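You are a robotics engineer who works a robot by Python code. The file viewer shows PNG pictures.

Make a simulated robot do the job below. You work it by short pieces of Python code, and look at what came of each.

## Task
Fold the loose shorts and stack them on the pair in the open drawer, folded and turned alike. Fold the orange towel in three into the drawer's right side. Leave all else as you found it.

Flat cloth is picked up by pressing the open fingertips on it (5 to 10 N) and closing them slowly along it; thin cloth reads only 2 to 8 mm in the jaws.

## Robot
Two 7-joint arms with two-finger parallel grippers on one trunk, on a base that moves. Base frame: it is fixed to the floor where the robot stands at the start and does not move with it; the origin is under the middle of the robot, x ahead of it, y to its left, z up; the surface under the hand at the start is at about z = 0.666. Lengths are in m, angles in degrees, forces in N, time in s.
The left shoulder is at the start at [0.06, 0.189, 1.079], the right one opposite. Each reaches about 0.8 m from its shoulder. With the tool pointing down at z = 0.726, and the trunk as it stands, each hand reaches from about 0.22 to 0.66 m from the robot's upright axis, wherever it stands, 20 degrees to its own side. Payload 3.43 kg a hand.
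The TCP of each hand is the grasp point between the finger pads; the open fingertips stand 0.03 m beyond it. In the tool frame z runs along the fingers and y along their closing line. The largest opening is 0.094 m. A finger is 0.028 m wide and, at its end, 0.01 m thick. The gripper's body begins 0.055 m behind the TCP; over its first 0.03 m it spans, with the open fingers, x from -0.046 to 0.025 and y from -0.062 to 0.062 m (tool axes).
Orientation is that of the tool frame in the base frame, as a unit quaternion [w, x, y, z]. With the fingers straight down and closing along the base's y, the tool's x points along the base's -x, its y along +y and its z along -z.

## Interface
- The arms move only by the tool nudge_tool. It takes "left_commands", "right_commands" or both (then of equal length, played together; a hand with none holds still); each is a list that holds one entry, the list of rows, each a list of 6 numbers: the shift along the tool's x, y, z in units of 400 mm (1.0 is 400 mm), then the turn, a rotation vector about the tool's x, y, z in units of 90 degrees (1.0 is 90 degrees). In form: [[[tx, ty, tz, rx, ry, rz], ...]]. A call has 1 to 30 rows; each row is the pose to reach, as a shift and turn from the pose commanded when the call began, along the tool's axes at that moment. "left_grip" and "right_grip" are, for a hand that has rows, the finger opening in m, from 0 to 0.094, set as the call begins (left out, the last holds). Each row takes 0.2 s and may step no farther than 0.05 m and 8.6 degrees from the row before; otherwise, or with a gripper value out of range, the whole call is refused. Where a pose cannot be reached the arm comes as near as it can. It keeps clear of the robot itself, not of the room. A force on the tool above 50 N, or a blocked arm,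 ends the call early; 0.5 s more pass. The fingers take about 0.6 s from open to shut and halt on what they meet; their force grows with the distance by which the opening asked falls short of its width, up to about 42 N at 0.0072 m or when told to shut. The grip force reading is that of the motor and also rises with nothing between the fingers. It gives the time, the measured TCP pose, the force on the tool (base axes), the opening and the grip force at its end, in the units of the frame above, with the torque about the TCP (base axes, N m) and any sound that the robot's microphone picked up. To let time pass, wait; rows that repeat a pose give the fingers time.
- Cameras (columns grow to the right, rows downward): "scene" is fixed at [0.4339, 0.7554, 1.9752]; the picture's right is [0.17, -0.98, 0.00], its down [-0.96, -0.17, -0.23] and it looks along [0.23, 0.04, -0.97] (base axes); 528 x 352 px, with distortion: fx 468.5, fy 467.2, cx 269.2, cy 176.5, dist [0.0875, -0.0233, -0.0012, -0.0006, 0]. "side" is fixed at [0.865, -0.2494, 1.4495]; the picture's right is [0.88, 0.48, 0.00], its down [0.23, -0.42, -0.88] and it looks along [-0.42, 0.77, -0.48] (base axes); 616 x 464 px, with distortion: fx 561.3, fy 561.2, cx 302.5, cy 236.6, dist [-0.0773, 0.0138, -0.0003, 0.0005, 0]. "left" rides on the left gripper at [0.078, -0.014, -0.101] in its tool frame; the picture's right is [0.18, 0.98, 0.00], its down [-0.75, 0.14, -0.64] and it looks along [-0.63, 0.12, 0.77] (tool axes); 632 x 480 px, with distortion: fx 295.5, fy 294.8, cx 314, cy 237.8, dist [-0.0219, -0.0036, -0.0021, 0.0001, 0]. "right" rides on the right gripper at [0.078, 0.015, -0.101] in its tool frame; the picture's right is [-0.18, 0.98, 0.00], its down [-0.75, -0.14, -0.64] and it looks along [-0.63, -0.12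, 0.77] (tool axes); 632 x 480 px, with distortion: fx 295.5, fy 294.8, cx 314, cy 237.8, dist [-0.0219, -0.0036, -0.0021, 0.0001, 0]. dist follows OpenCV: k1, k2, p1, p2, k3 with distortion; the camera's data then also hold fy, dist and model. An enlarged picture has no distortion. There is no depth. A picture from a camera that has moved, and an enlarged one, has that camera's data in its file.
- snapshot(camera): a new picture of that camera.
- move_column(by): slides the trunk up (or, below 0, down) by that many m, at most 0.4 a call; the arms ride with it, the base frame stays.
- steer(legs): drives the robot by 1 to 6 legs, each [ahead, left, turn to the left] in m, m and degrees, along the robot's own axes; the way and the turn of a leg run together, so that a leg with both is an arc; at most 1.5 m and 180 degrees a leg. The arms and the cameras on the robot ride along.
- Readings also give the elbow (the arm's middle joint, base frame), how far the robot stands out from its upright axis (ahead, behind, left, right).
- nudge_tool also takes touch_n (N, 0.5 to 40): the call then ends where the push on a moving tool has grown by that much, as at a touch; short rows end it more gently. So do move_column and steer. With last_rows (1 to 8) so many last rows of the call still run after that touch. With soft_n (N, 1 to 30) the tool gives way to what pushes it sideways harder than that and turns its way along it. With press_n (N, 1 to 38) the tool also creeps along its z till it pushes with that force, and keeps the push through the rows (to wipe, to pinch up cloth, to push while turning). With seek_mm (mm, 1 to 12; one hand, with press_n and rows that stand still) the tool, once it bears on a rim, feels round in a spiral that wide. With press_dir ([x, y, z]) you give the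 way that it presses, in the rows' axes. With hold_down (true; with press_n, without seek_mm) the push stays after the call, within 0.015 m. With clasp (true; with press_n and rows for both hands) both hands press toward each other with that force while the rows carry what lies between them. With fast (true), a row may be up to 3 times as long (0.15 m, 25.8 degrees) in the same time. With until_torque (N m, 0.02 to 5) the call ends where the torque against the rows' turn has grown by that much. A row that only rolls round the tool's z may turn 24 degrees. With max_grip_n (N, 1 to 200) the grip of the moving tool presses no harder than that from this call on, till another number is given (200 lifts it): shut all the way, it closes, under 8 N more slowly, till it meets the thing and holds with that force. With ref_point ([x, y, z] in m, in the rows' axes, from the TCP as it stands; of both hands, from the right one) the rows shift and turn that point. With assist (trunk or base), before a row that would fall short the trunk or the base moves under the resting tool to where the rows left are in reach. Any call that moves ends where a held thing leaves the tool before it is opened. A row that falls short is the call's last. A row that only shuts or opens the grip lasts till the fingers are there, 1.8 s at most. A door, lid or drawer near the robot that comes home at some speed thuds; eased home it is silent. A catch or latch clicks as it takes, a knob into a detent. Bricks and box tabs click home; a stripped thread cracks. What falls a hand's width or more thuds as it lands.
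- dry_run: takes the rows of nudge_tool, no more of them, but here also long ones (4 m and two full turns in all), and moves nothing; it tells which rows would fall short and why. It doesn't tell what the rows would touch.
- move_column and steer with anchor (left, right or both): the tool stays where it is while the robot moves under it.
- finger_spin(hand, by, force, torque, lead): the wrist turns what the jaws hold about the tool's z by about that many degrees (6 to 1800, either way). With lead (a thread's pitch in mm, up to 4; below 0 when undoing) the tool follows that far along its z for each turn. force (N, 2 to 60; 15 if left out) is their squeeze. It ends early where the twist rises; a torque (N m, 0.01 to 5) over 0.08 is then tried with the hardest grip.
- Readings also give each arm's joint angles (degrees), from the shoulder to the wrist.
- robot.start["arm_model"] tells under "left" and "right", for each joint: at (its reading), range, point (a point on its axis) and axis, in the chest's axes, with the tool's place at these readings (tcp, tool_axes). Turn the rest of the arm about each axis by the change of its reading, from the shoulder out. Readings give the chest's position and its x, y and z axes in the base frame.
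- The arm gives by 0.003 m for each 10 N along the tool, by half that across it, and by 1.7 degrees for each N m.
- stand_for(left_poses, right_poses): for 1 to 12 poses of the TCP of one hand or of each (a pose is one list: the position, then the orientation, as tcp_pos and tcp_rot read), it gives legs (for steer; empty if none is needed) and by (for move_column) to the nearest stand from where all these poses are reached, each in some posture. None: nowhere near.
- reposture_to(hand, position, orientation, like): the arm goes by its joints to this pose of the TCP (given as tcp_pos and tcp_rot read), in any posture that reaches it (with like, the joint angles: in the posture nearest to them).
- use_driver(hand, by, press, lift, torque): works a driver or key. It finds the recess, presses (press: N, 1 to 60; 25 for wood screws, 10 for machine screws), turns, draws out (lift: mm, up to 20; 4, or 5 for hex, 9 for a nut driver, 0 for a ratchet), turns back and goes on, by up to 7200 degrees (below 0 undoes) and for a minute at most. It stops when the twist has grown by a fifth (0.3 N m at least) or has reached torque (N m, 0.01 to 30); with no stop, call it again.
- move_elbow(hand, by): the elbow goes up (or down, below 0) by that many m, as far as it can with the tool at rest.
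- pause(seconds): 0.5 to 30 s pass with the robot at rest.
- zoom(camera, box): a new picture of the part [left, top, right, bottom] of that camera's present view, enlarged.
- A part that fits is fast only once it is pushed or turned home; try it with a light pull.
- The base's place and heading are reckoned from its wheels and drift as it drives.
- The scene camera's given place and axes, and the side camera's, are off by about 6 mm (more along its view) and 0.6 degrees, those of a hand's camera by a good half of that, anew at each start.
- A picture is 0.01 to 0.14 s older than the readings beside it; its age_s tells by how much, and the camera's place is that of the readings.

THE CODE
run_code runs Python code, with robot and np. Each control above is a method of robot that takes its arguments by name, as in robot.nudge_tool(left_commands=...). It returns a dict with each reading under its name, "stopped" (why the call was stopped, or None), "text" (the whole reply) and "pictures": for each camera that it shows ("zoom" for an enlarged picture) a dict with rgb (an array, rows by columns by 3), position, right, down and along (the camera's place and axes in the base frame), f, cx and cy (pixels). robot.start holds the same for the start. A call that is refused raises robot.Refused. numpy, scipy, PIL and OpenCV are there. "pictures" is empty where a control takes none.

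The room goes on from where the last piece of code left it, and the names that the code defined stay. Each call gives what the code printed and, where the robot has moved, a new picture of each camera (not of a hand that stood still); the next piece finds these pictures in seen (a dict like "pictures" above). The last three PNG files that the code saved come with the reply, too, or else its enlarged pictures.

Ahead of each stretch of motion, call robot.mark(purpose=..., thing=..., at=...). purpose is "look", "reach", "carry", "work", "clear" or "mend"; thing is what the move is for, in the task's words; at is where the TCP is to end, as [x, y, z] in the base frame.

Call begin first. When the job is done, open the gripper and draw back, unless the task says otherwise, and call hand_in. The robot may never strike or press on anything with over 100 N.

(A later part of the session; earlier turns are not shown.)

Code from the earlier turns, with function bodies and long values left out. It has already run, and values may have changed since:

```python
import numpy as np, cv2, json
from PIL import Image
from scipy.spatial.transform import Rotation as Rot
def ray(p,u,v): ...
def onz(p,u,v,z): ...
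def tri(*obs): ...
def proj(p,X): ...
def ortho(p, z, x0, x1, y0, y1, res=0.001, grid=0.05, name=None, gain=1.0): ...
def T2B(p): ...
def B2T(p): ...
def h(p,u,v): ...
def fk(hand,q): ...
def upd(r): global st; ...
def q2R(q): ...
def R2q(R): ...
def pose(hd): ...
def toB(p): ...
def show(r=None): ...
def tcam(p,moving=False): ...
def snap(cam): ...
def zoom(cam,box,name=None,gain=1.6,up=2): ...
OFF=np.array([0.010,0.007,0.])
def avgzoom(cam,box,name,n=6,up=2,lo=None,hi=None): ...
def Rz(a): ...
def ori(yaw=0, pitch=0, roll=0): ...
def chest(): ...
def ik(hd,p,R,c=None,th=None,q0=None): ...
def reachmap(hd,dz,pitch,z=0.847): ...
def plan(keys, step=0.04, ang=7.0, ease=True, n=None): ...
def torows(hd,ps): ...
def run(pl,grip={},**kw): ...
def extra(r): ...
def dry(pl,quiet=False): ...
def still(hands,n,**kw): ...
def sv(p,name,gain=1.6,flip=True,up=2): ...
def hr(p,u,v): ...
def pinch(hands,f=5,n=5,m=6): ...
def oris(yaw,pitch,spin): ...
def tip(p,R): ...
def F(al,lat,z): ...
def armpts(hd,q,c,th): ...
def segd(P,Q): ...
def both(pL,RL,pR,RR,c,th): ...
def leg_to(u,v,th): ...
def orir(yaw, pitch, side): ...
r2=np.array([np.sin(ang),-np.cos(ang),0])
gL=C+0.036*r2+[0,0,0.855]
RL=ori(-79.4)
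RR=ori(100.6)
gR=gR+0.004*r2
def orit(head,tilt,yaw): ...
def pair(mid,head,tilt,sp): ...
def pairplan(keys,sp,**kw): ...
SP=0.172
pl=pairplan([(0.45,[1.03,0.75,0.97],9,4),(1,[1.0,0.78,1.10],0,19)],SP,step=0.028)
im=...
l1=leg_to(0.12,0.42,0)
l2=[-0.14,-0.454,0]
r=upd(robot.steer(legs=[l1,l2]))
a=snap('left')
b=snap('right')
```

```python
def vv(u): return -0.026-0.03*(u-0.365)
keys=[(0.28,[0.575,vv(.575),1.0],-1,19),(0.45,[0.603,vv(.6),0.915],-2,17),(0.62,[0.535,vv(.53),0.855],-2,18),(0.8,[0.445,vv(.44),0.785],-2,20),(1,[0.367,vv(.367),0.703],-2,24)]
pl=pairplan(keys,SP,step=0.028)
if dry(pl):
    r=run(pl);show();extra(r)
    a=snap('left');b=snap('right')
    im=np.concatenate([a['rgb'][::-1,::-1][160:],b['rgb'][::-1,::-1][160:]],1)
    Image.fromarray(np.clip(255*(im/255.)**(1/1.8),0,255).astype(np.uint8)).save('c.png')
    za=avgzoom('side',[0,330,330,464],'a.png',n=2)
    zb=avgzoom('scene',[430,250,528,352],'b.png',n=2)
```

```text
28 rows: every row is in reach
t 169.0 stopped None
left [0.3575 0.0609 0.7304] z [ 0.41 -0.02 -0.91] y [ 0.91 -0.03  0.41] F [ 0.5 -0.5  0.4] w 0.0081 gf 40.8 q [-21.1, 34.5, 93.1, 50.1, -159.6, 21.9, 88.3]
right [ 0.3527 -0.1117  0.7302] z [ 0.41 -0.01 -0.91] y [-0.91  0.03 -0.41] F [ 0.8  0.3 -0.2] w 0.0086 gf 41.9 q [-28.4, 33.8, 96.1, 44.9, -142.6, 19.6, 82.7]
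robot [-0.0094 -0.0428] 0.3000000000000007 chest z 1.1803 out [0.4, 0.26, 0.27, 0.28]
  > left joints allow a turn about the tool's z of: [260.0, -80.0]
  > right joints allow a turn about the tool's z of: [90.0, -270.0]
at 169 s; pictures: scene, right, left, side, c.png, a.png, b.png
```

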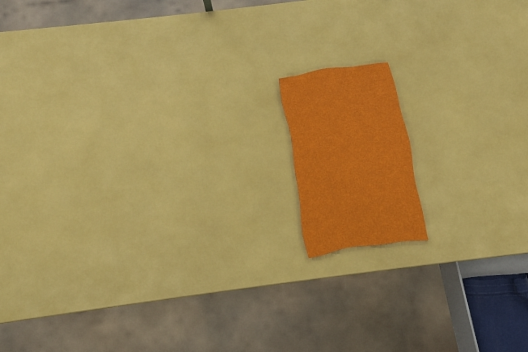

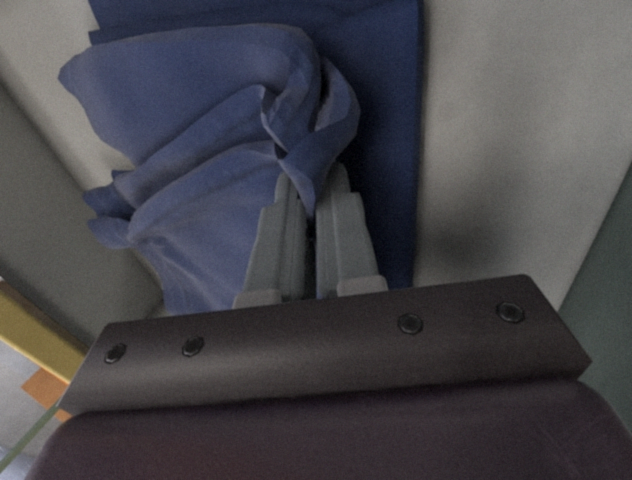

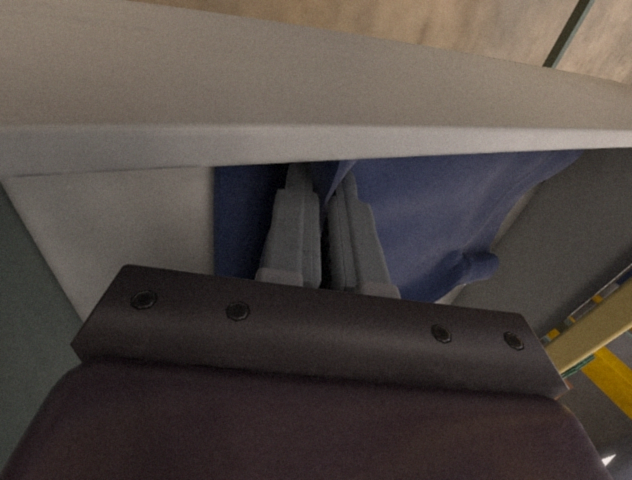

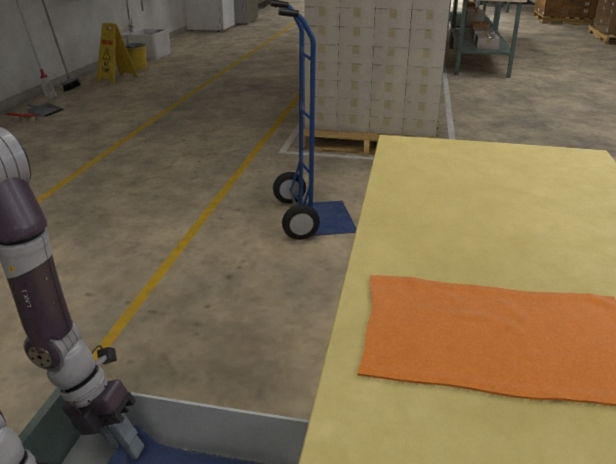

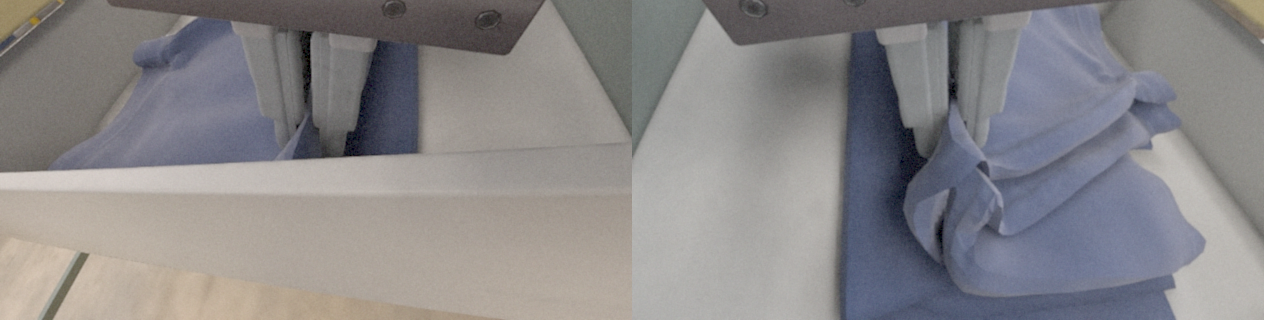

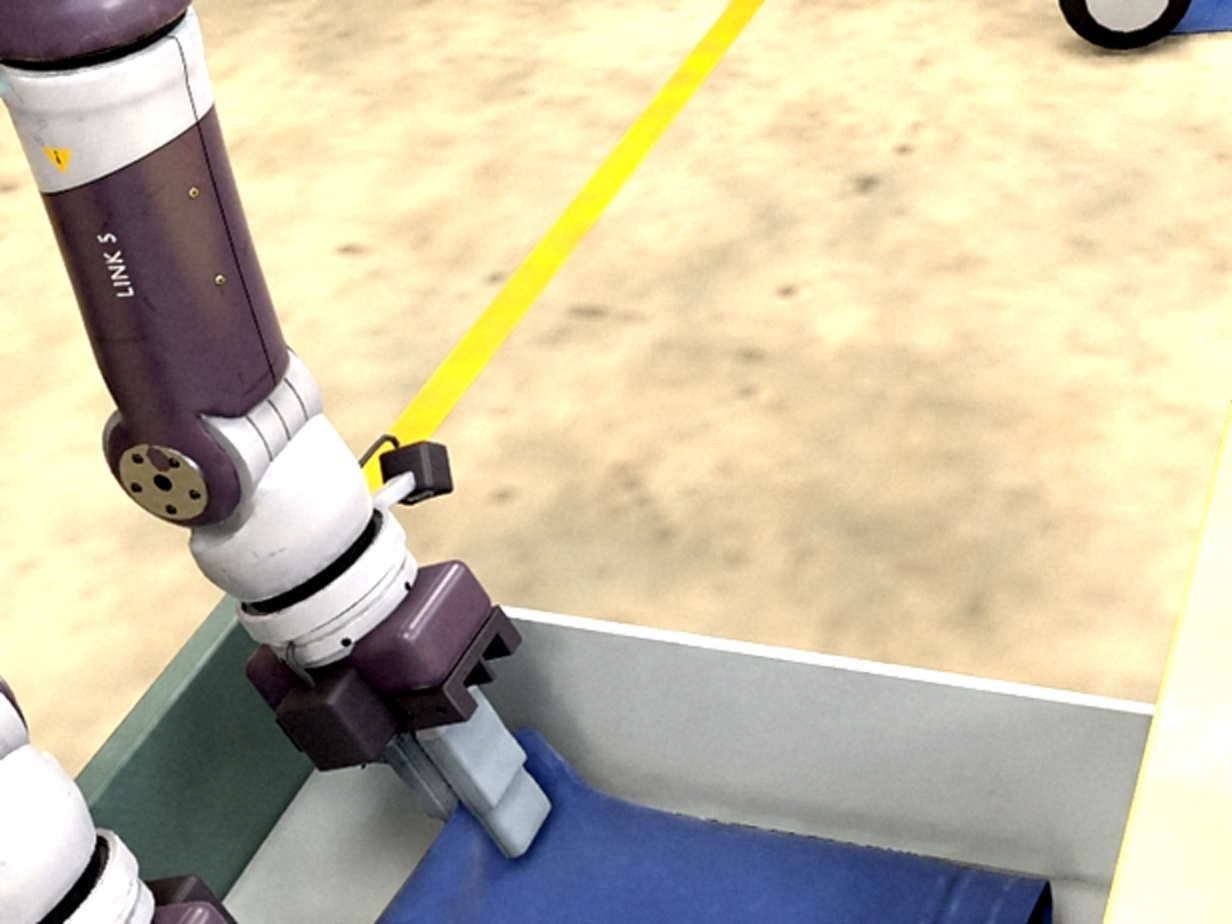

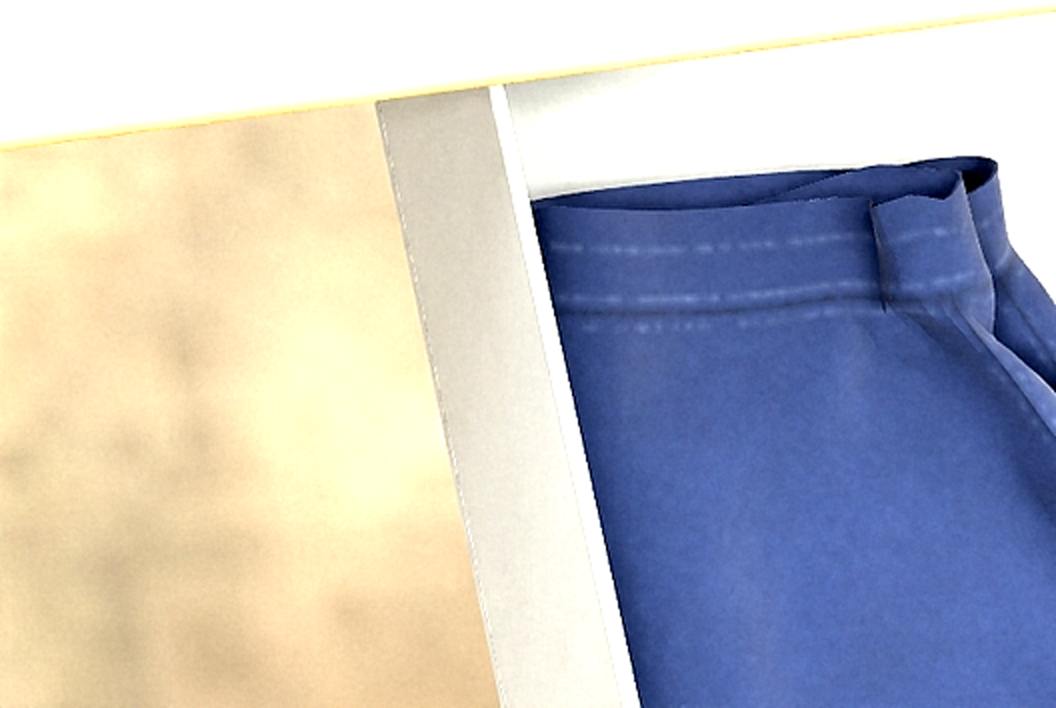

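```python
ortho(b,0.685,0.25,0.70,-0.30,0.15,res=0.0006,name='b.png',gain=1.6)
for uv in [(1050,882),(800,830),(600,790)]:
    print([onz(*h(za,*uv),z).round(3) for z in (0.69,0.70,0.71)])
print('wall',onz(*h(za,800,657),0.773))
print('W1',tri(h(zb,996,162),(b,84,196)),'W2',tri(h(zb,962,175),(b,88,222)))
```

```text
[array([0.598, 0.09 , 0.69 ]), array([0.6  , 0.082, 0.7  ]), array([0.602, 0.075, 0.71 ])]
[array([0.481, 0.095, 0.69 ]), array([0.484, 0.087, 0.7  ]), array([0.488, 0.079, 0.71 ])]
[array([0.382, 0.098, 0.69 ]), array([0.387, 0.09 , 0.7  ]), array([0.392, 0.083, 0.71 ])]
wall [0.4789 0.1193 0.773 ]
W1 (array([ 0.5987, -0.0939,  0.702 ]), [0.004, 0.004]) W2 (array([ 0.5964, -0.0738,  0.7144]), [0.0043, 0.0043])
at 169 s; pictures: b.png
```

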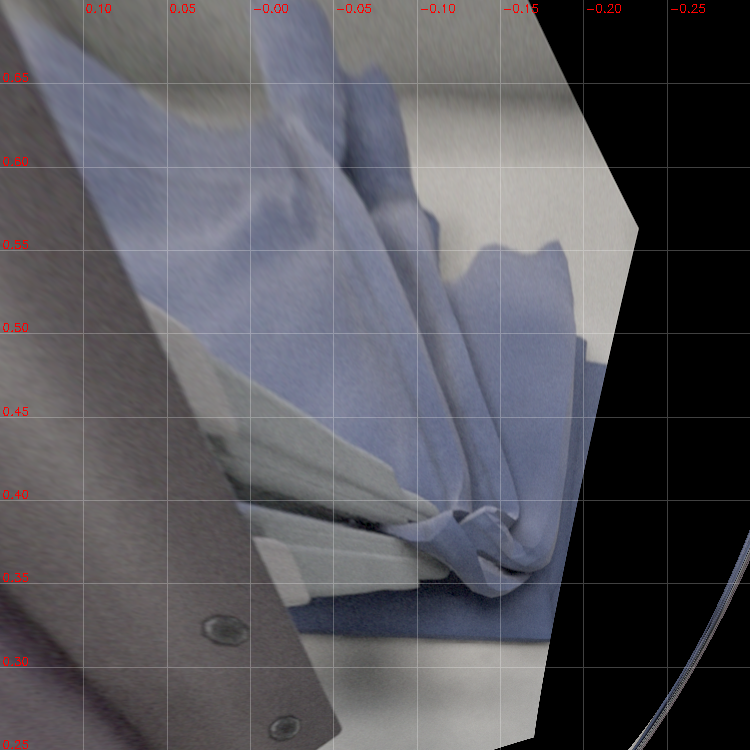

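```python
for tl in [(18,10,6),(20,16,14),(22,22,22)]:
    keys=[(0.12,[0.361,-0.029,0.703],-2,23),(0.3,[0.352,-0.029,0.709],-2,tl[0]),(0.55,[0.338,-0.029,0.74],-2,tl[1]),(1,[0.40,-0.029,0.90],-2,tl[2])]
    pl=pairplan(keys,SP,step=0.025)
    if dry(pl):
        robot.mark(purpose='clear',thing='folded shorts',at=toB([0.40,-0.115,0.93]))
        r=run(pl,{'left':0.034,'right':0.034});show();extra(r)
        a=snap('left');b=snap('right')
        im=np.concatenate([a['rgb'][::-1,::-1][160:],b['rgb'][::-1,::-1][160:]],1)
        Image.fromarray(np.clip(255*(im/255.)**(1/1.8),0,255).astype(np.uint8)).save('c.png')
        za=avgzoom('side',[0,330,330,464],'a.png',n=2)
        break
```

```text
18 rows: left hand would fall short: row 17 (row 17: the arm can't take that pose from this posture; short by 0.016 m and 0.0 degrees; another posture of the arm reaches the last pose; with assist the robot looks for a place from which the rows are in reach)
right hand would fall short: row 17 (row 17: the arm can't take that pose from this posture; short by 0.016 m and 0.0 degrees; another posture of the arm reaches the last pose; with assist the robot looks for a place from which the rows are in reach)
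18 rows: every row is in reach
t 173.2 stopped None
left [0.3963 0.0569 0.9291] z [ 0.24 -0.01 -0.97] y [ 0.97 -0.04  0.24] F [ 0.2 -0.1  0.3] w 0.0341 gf 0.0 q [-17.4, 26.9, 30.1, 112.1, -129.6, 4.7, 54.0]
right [ 0.39   -0.114   0.9287] z [ 0.24 -0.01 -0.97] y [-0.97  0.03 -0.24] F [ 0.2 -0.2 -0.5] w 0.0336 gf 0.1 q [-21.9, 28.7, 27.3, 113.7, -112.8, 6.6, 46.5]
robot [-0.0094 -0.0428] 0.3000000000000007 chest z 1.1884 out [0.44, 0.26, 0.27, 0.27]
  > left joints allow a turn about the tool's z of: [250.0, -230.0]
  > right joints allow a turn about the tool's z of: [220.0, -240.0]
at 173 s; pictures: scene, right, left, side, c.png, a.png
```

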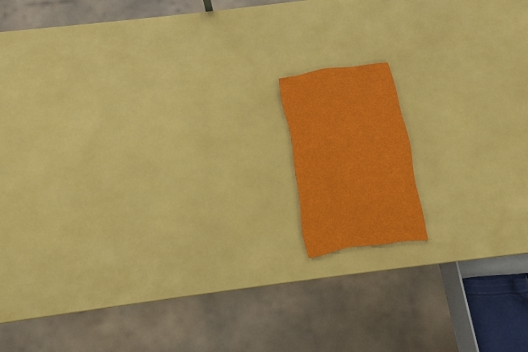

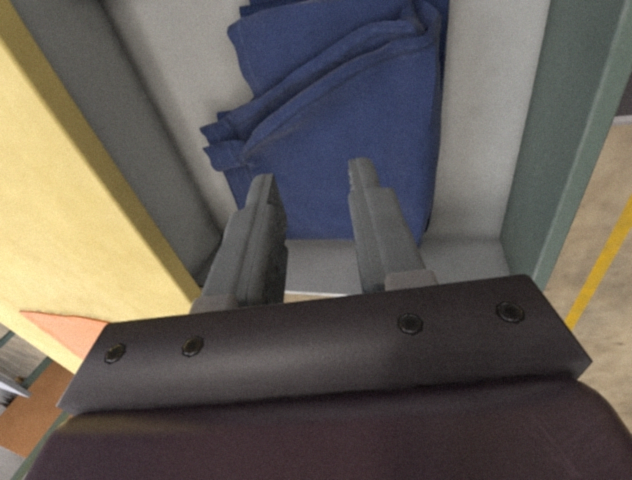

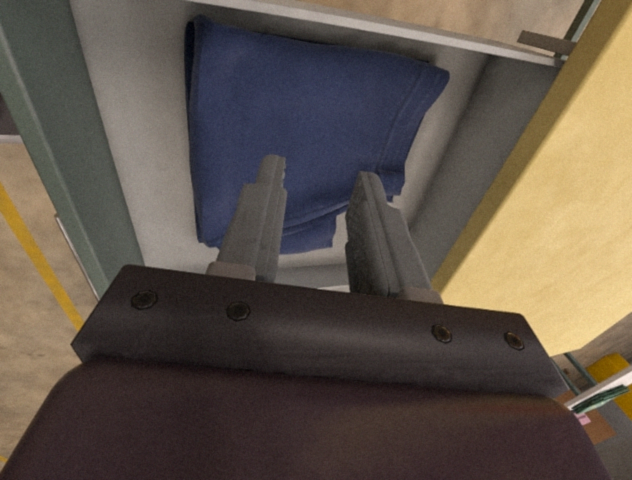

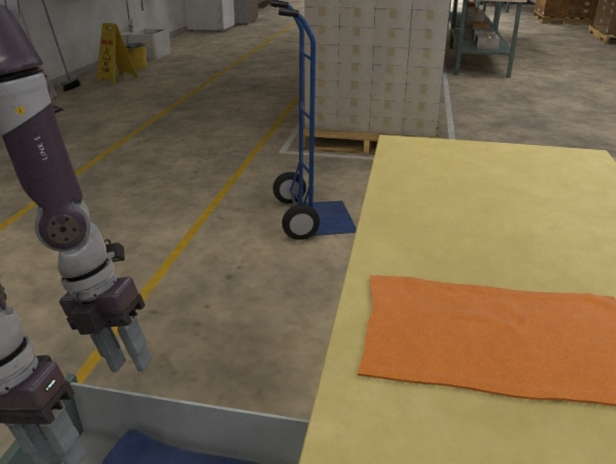

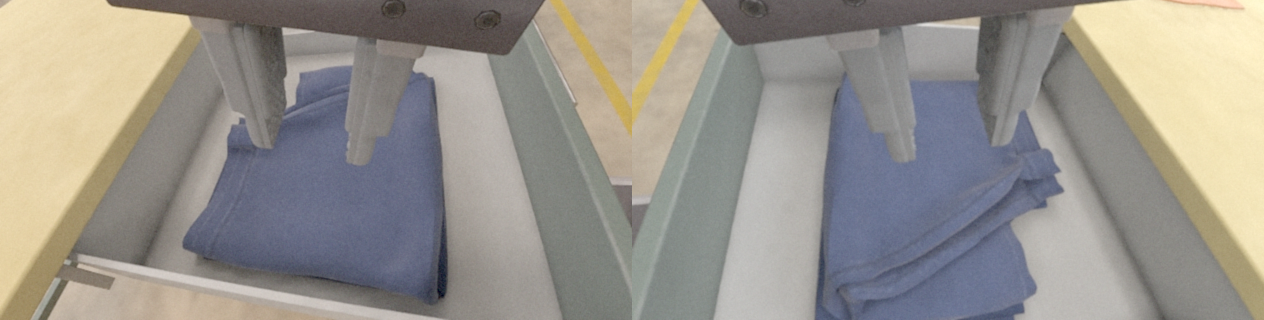

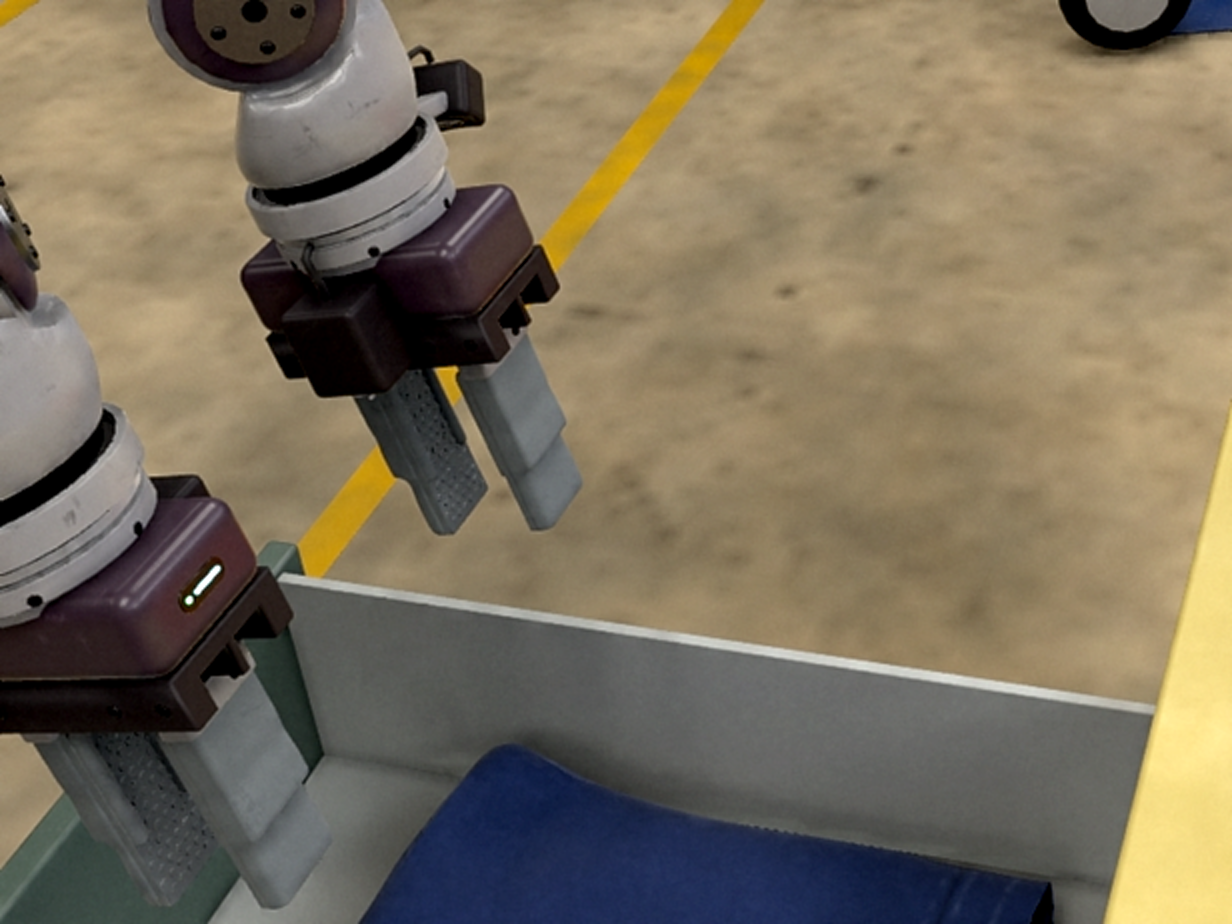

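```python
zl=avgzoom('left',[165,0,465,265],'a.png',n=3);Image.open('a.png').rotate(180).save('a.png')
zr=avgzoom('right',[185,0,465,245],'b.png',n=3);Image.open('b.png').rotate(180).save('b.png')
o1=ortho(a,0.69,0.25,0.68,-0.28,0.15,res=0.0007,gain=1.6)
o2=ortho(b,0.69,0.25,0.68,-0.28,0.15,res=0.0007,gain=1.6)
Image.fromarray(np.concatenate([o1,o2],1)).save('c.png')
print('W1',tri((a,401,195),(b,201,129)),'W2',tri((a,404,176),(b,205,150)))
print('nose left top',tri((a,200,20),h(za,510,748)))
```

```text
W1 (array([ 0.6212, -0.0892,  0.6812]), [0.002, 0.002]) W2 (array([ 0.6241, -0.0601,  0.6781]), [0.0046, 0.0046])
nose left top (array([0.3428, 0.1009, 0.7071]), [0.0039, 0.0039])
at 173 s; pictures: a.png, b.png, c.png
```

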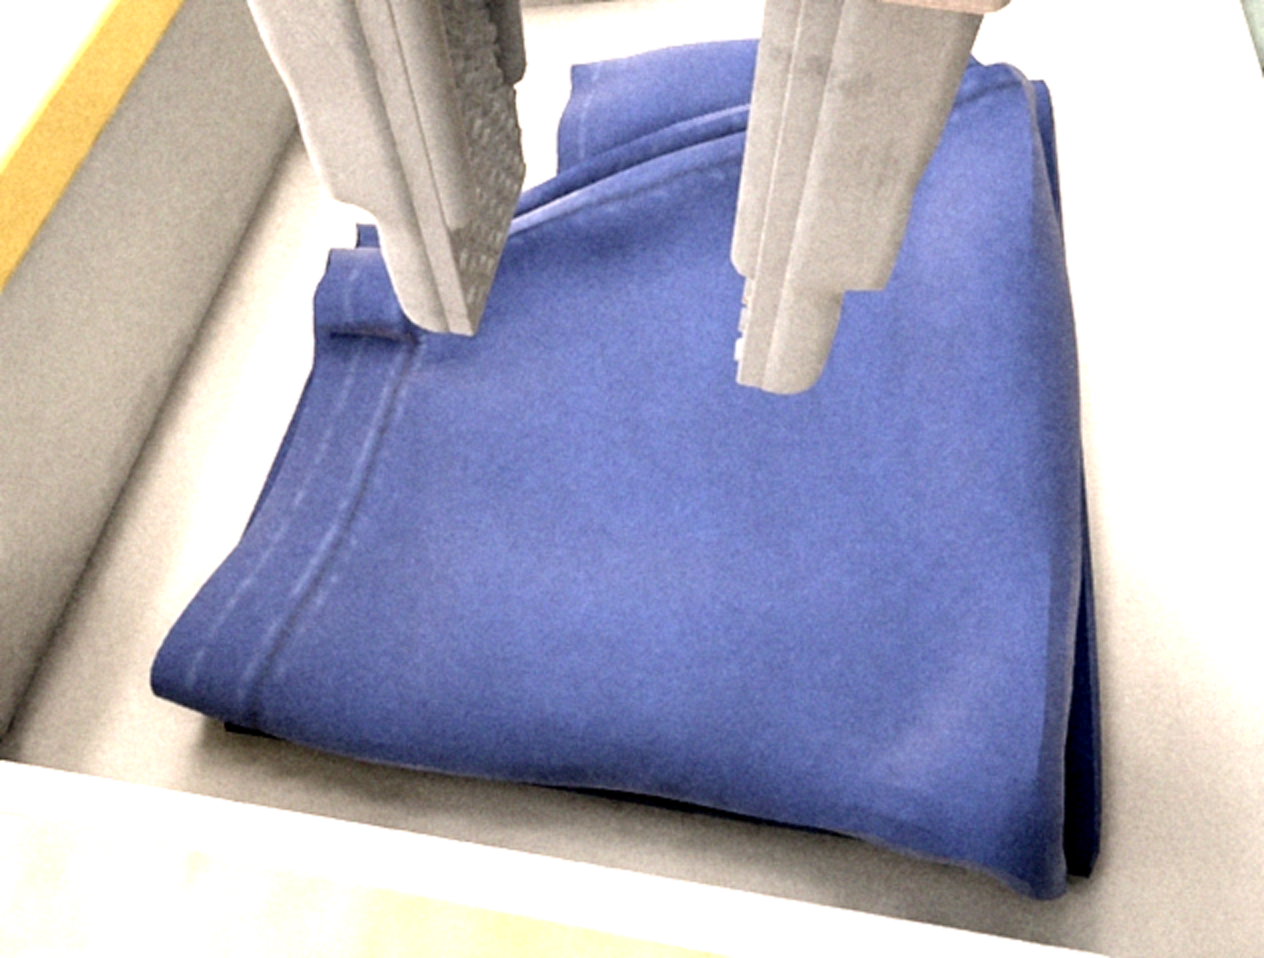

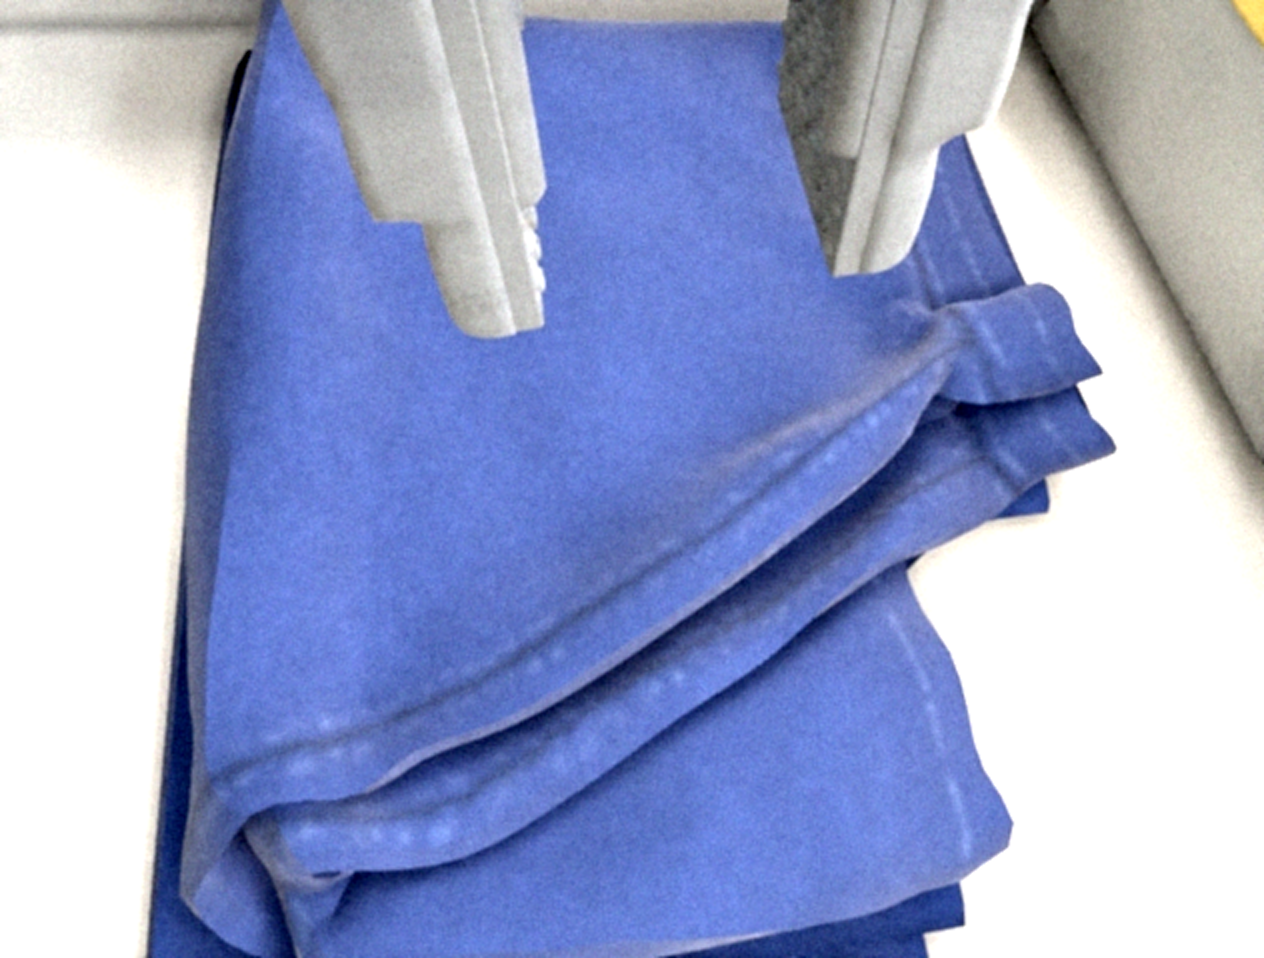

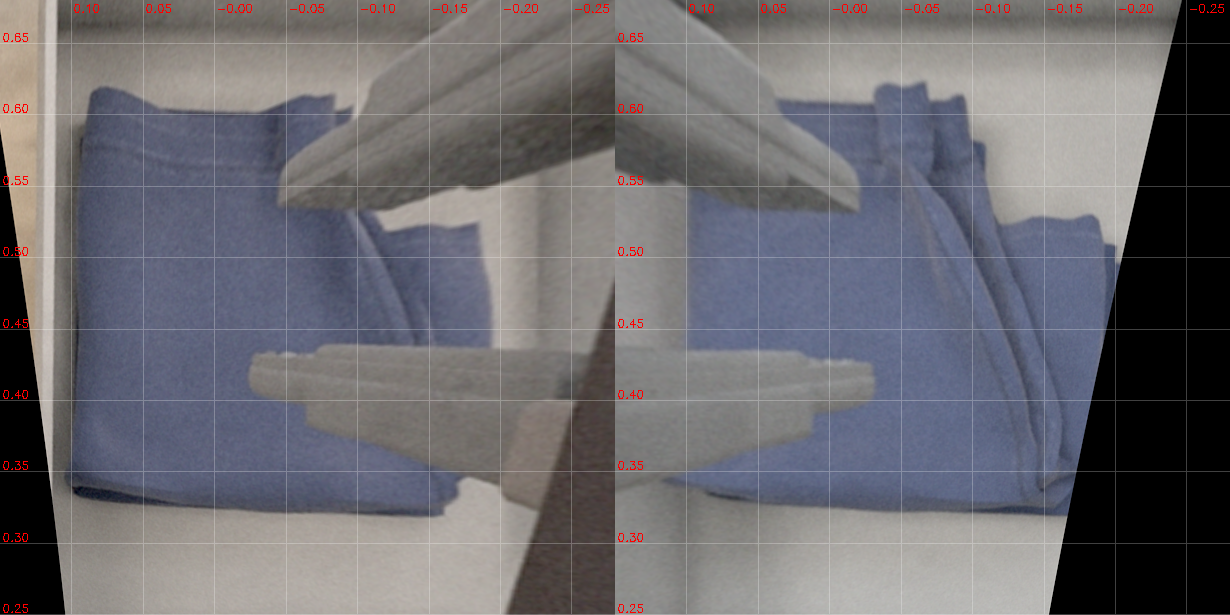

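```python
sc=snap('scene')
ortho(sc,0.82,0.65,1.25,0.10,0.60,res=0.0006,name='a.png')
l1=leg_to(0.06,0.32,0)
robot.mark(purpose='reach',thing='orange towel',at=toB([1.17,0.22,0.85]))
r=upd(robot.steer(legs=[l1,[0.51,0.028,0]]));show();extra(r)
a=snap('left');b=snap('right')
o1=ortho(a,0.82,0.65,1.25,0.10,0.60,res=0.001);o2=ortho(b,0.82,0.65,1.25,0.10,0.60,res=0.001)
Image.fromarray(np.concatenate([o1,o2],1)).save('c.png')
```

```text
t 178.7 stopped None
left [0.9584 0.4516 0.9284] z [ 0.24 -0.01 -0.97] y [ 0.97 -0.04  0.24] F [0.1 0.3 0.1] w 0.0341 gf 0.0 q [-17.5, 28.6, 27.4, 113.4, -128.5, 4.6, 53.0]
right [0.9526 0.2811 0.9285] z [ 0.24 -0.01 -0.97] y [-0.97  0.03 -0.24] F [ 0.2 -0.3 -0.3] w 0.0336 gf 0.1 q [-21.7, 29.5, 25.9, 114.4, -112.1, 6.3, 45.8]
robot [0.5534 0.3528] 0.3000000000000007 chest z 1.1887 out [0.45, 0.25, 0.27, 0.27]
at 179 s; pictures: scene, right, left, side, a.png, c.png
```

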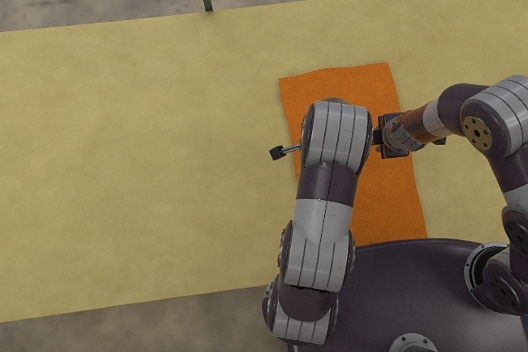

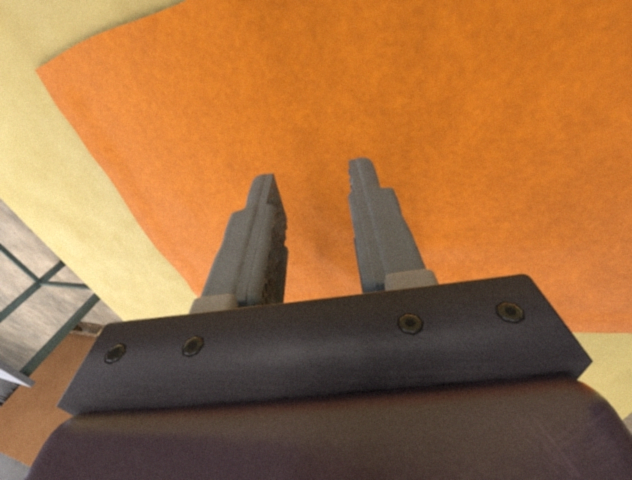

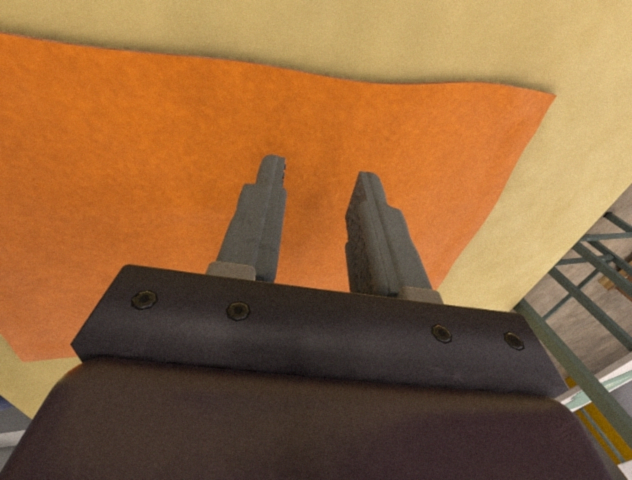

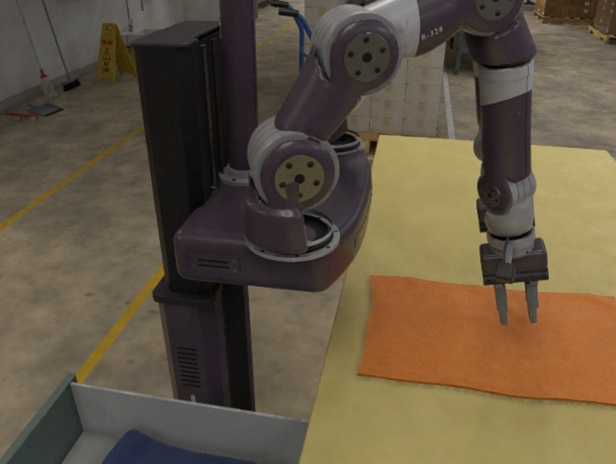

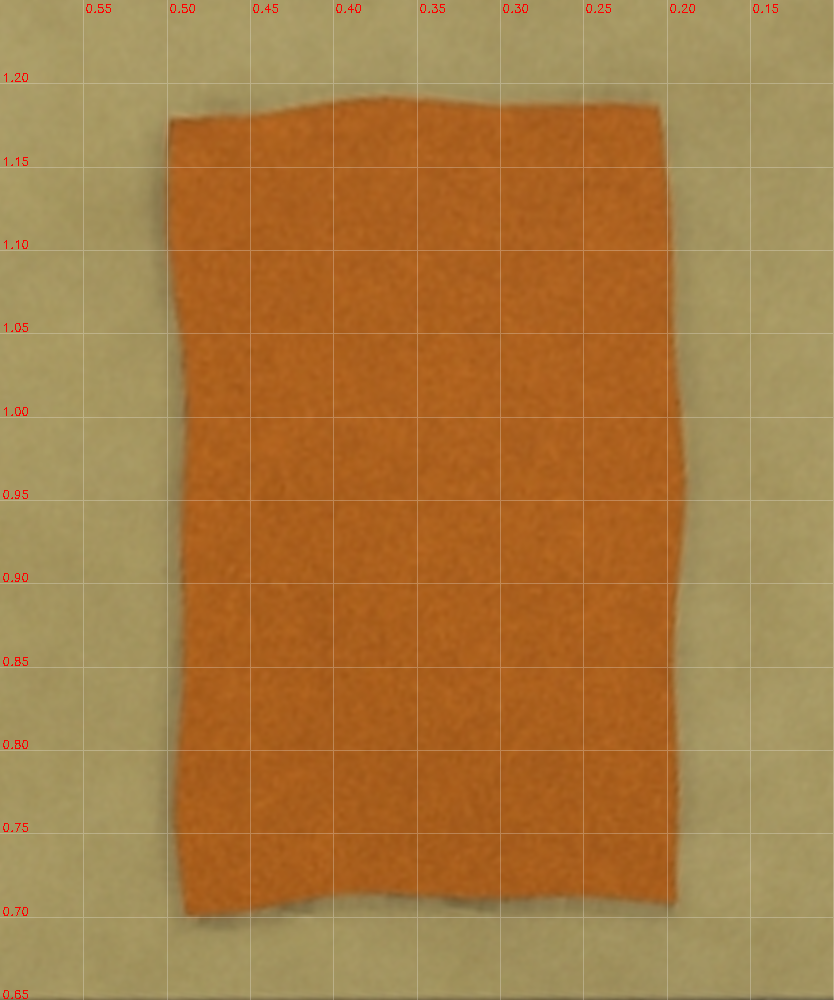

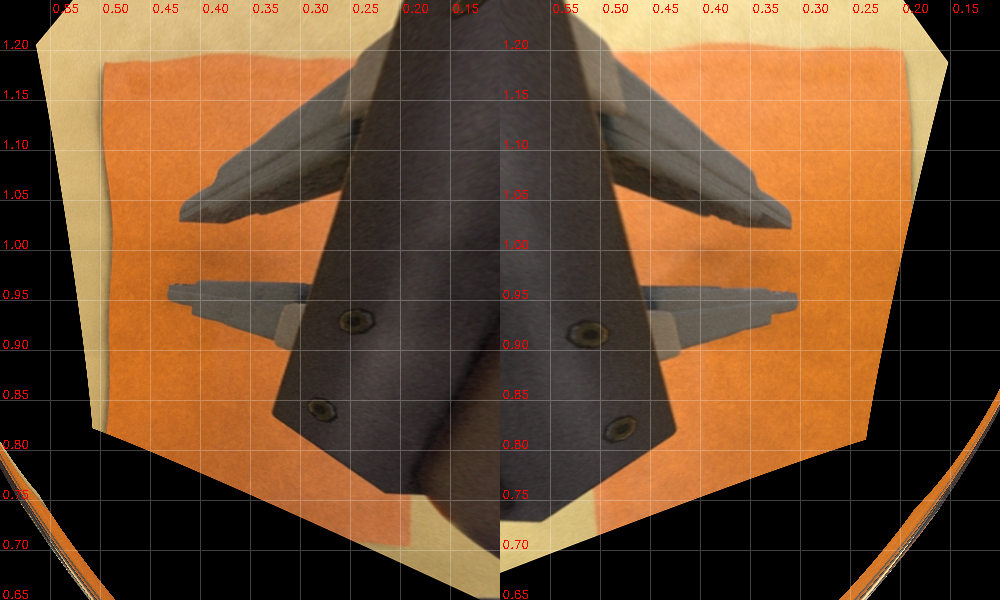

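```python
OFF=OFF+np.array([-0.004,0.003,0])
RL=ori(-88.5);RR=ori(91.5)
gL=np.array([1.167,0.468,0.85]);gR=np.array([1.174,0.232,0.85])
pl=plan({'left':[(0.75,gL+[-0.03,0,0.06],orit(1,3,-90)),(1,gL+[0,0,0.03],RL)],'right':[(0.75,gR+[-0.03,0,0.06],orit(1,3,90)),(1,gR+[0,0,0.03],RR)]},step=0.03)
if dry(pl):
    robot.mark(purpose='reach',thing='orange towel',at=toB(gR))
    r=run(pl,{'left':0.05,'right':0.05});show();extra(r)
    a=snap('left');b=snap('right')
    o1=ortho(a,0.821,1.05,1.25,0.35,0.55,res=0.0004,grid=0.02);o2=ortho(b,0.821,1.05,1.25,0.15,0.35,res=0.0004,grid=0.02)
    Image.fromarray(np.concatenate([o1,o2],1)).save('c.png')
```

```text
12 rows: right hand would fall short: row 12 (row 12: joint 6 at its end (1 is at the shoulder); short by 0.004 m and 0.0 degrees; no clear posture reaches the last pose from here; it does with the base 0.1 m ahead and 0.0 to the left; it does with the tool turned by [5.0, -14.0, 0.0] degrees about the base axes; with assist the robot looks for a place from which the rows are in reach)
at 179 s; pictures: scene, side
```

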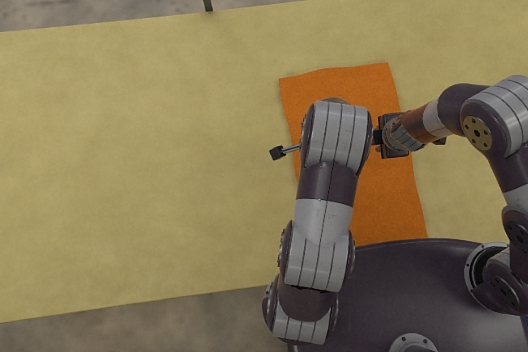

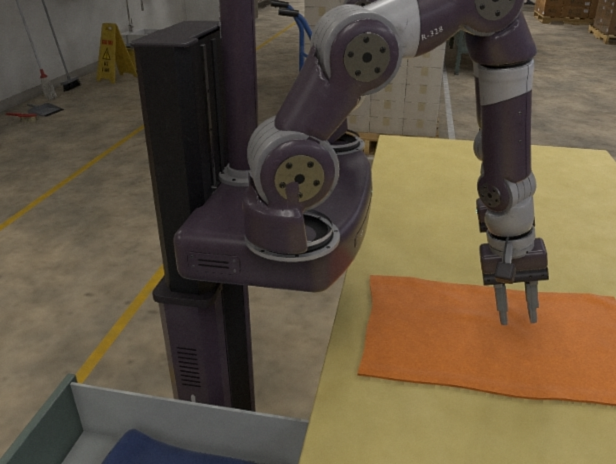

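```python
robot.mark(purpose='reach',thing='orange towel',at=toB(gR))
r=upd(robot.steer(legs=[[0.045,0,0]]))
pl=plan({'left':[(0.75,gL+[-0.03,0,0.06],orit(1,3,-90)),(1,gL+[0,0,0.03],RL)],'right':[(0.75,gR+[-0.03,0,0.06],orit(1,3,90)),(1,gR+[0,0,0.03],RR)]},step=0.03)
if dry(pl):
    r=run(pl,{'left':0.05,'right':0.05});show();extra(r)
    a=snap('left');b=snap('right')
    o1=ortho(a,0.821,1.05,1.25,0.35,0.55,res=0.0004,grid=0.02);o2=ortho(b,0.821,1.05,1.25,0.15,0.35,res=0.0004,grid=0.02)
    Image.fromarray(np.concatenate([o1,o2],1)).save('c.png')
```

```text
9 rows: every row is in reach
t 183.9 stopped None
left [1.1677 0.4682 0.879 ] z [-0.  0. -1.] y [ 1.    0.02 -0.  ] F [0.1 0.2 0.3] w 0.0501 gf 0.1 q [-9.2, 74.3, -7.9, 71.2, 0.0, 42.3, -80.0]
right [1.1739 0.2321 0.8789] z [-0. -0. -1.] y [-1.   -0.02  0.  ] F [ 0.1 -0.1 -0.2] w 0.0496 gf 0.0 q [-6.5, 79.3, -17.7, 76.1, -0.3, 42.2, -84.0]
robot [0.5925 0.3547] 0.5999999999999979 chest z 1.1882 out [0.63, 0.26, 0.26, 0.26]
  > left joints allow a turn about the tool's z of: [90.0, -250.0]
  > right joints allow a turn about the tool's z of: [250.0, -80.0]
at 184 s; pictures: scene, right, left, side, c.png
```

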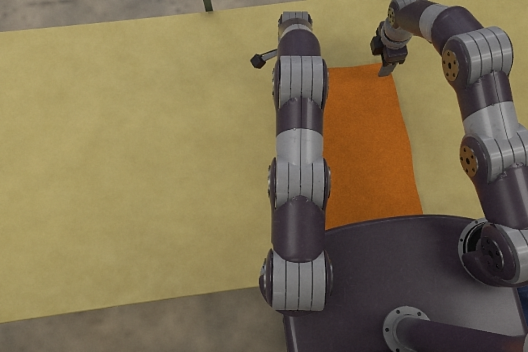

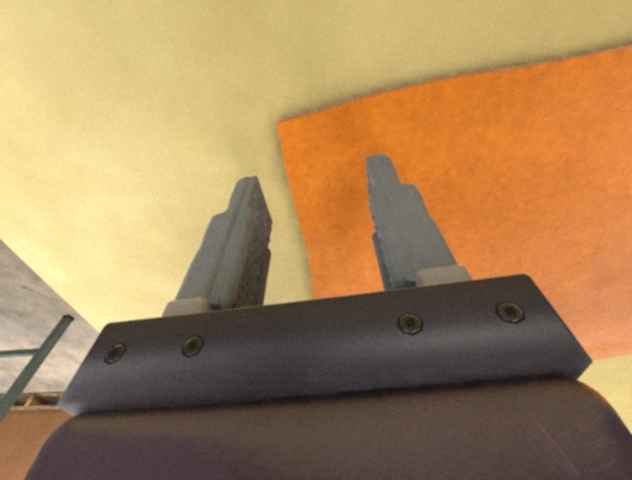

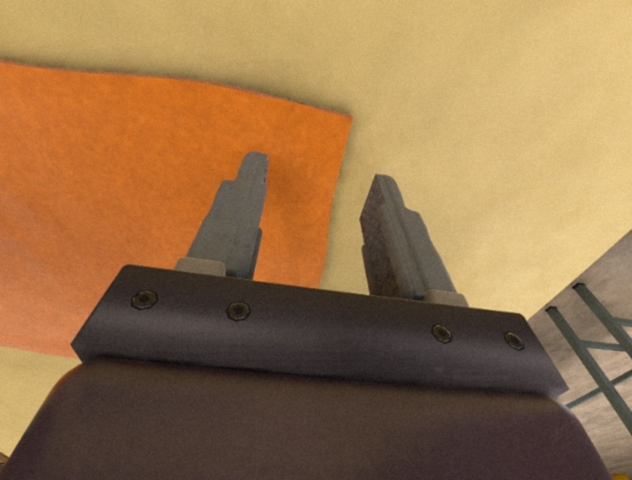

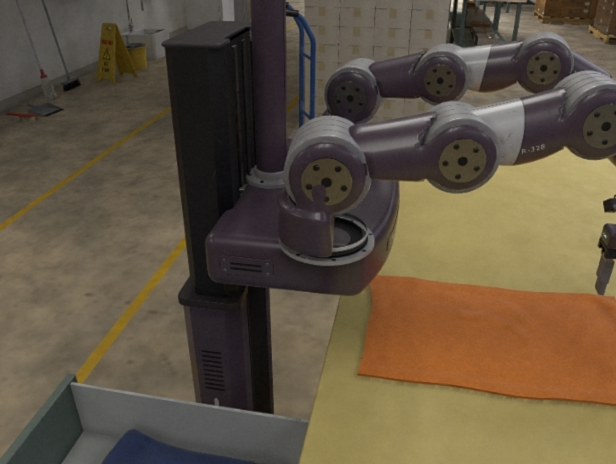

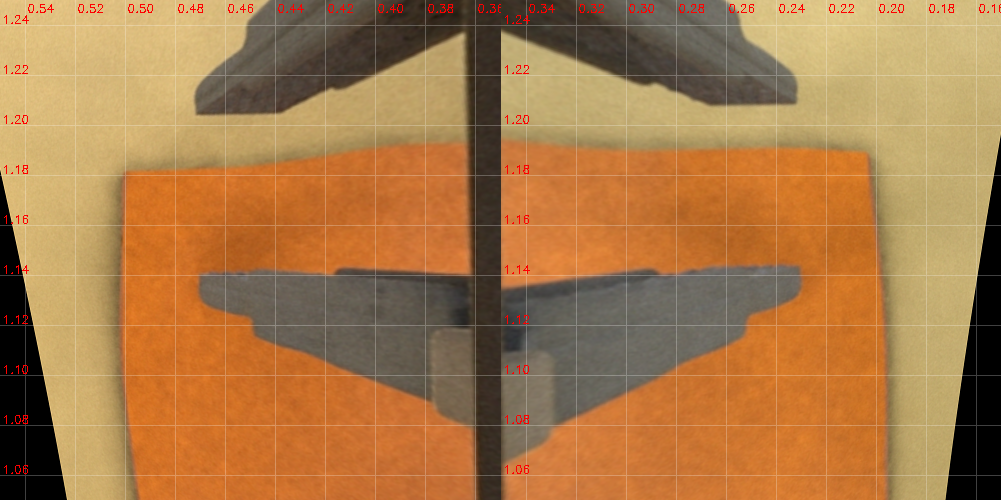

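```python
gL=np.array([1.167,0.471,0.851]);gR=np.array([1.175,0.231,0.851])
pl=plan({'left':[(1,gL,RL)],'right':[(1,gR,RR)]},step=0.015)
r=run(pl)
pinch(['left','right'],f=6,n=4,m=6)
def hands_pic(name='c.png',gain=1.3):
    a=snap('left');b=snap('right')
    im=np.concatenate([a['rgb'][::-1,::-1][160:],b['rgb'][::-1,::-1][160:]],1)
    Image.fromarray(np.clip(255*(im/255.)**(1/gain),0,255).astype(np.uint8)).save(name);return a,b
a,b=hands_pic()
```

```text
pressed [('left', array([1.1666, 0.4708, 0.8495]), 5.7), ('right', array([1.1753, 0.2306, 0.8513]), 5.9)]
t 188.1 stopped None
left [1.1671 0.4707 0.8494] z [ 0.01 -0.   -1.  ] y [1.   0.02 0.01] F [-0.5  0.1  6.1] w 0.0044 gf 41.4 q [-9.0, 78.3, -6.9, 68.1, 0.0, 40.1, -80.2]
right [1.1752 0.2308 0.8511] z [-0.  0. -1.] y [-1.   -0.03  0.  ] F [-0.3 -0.2  6. ] w 0.0043 gf 41.9 q [-6.1, 83.7, -16.7, 71.2, 0.2, 41.9, -85.3]
robot [0.5925 0.3547] 0.5999999999999979 chest z 1.1882 out [0.63, 0.26, 0.26, 0.26]
  > left joints allow a turn about the tool's z of: [90.0, -250.0]
  > right joints allow a turn about the tool's z of: [250.0, -80.0]
at 188 s; pictures: scene, right, left, side, c.png
```

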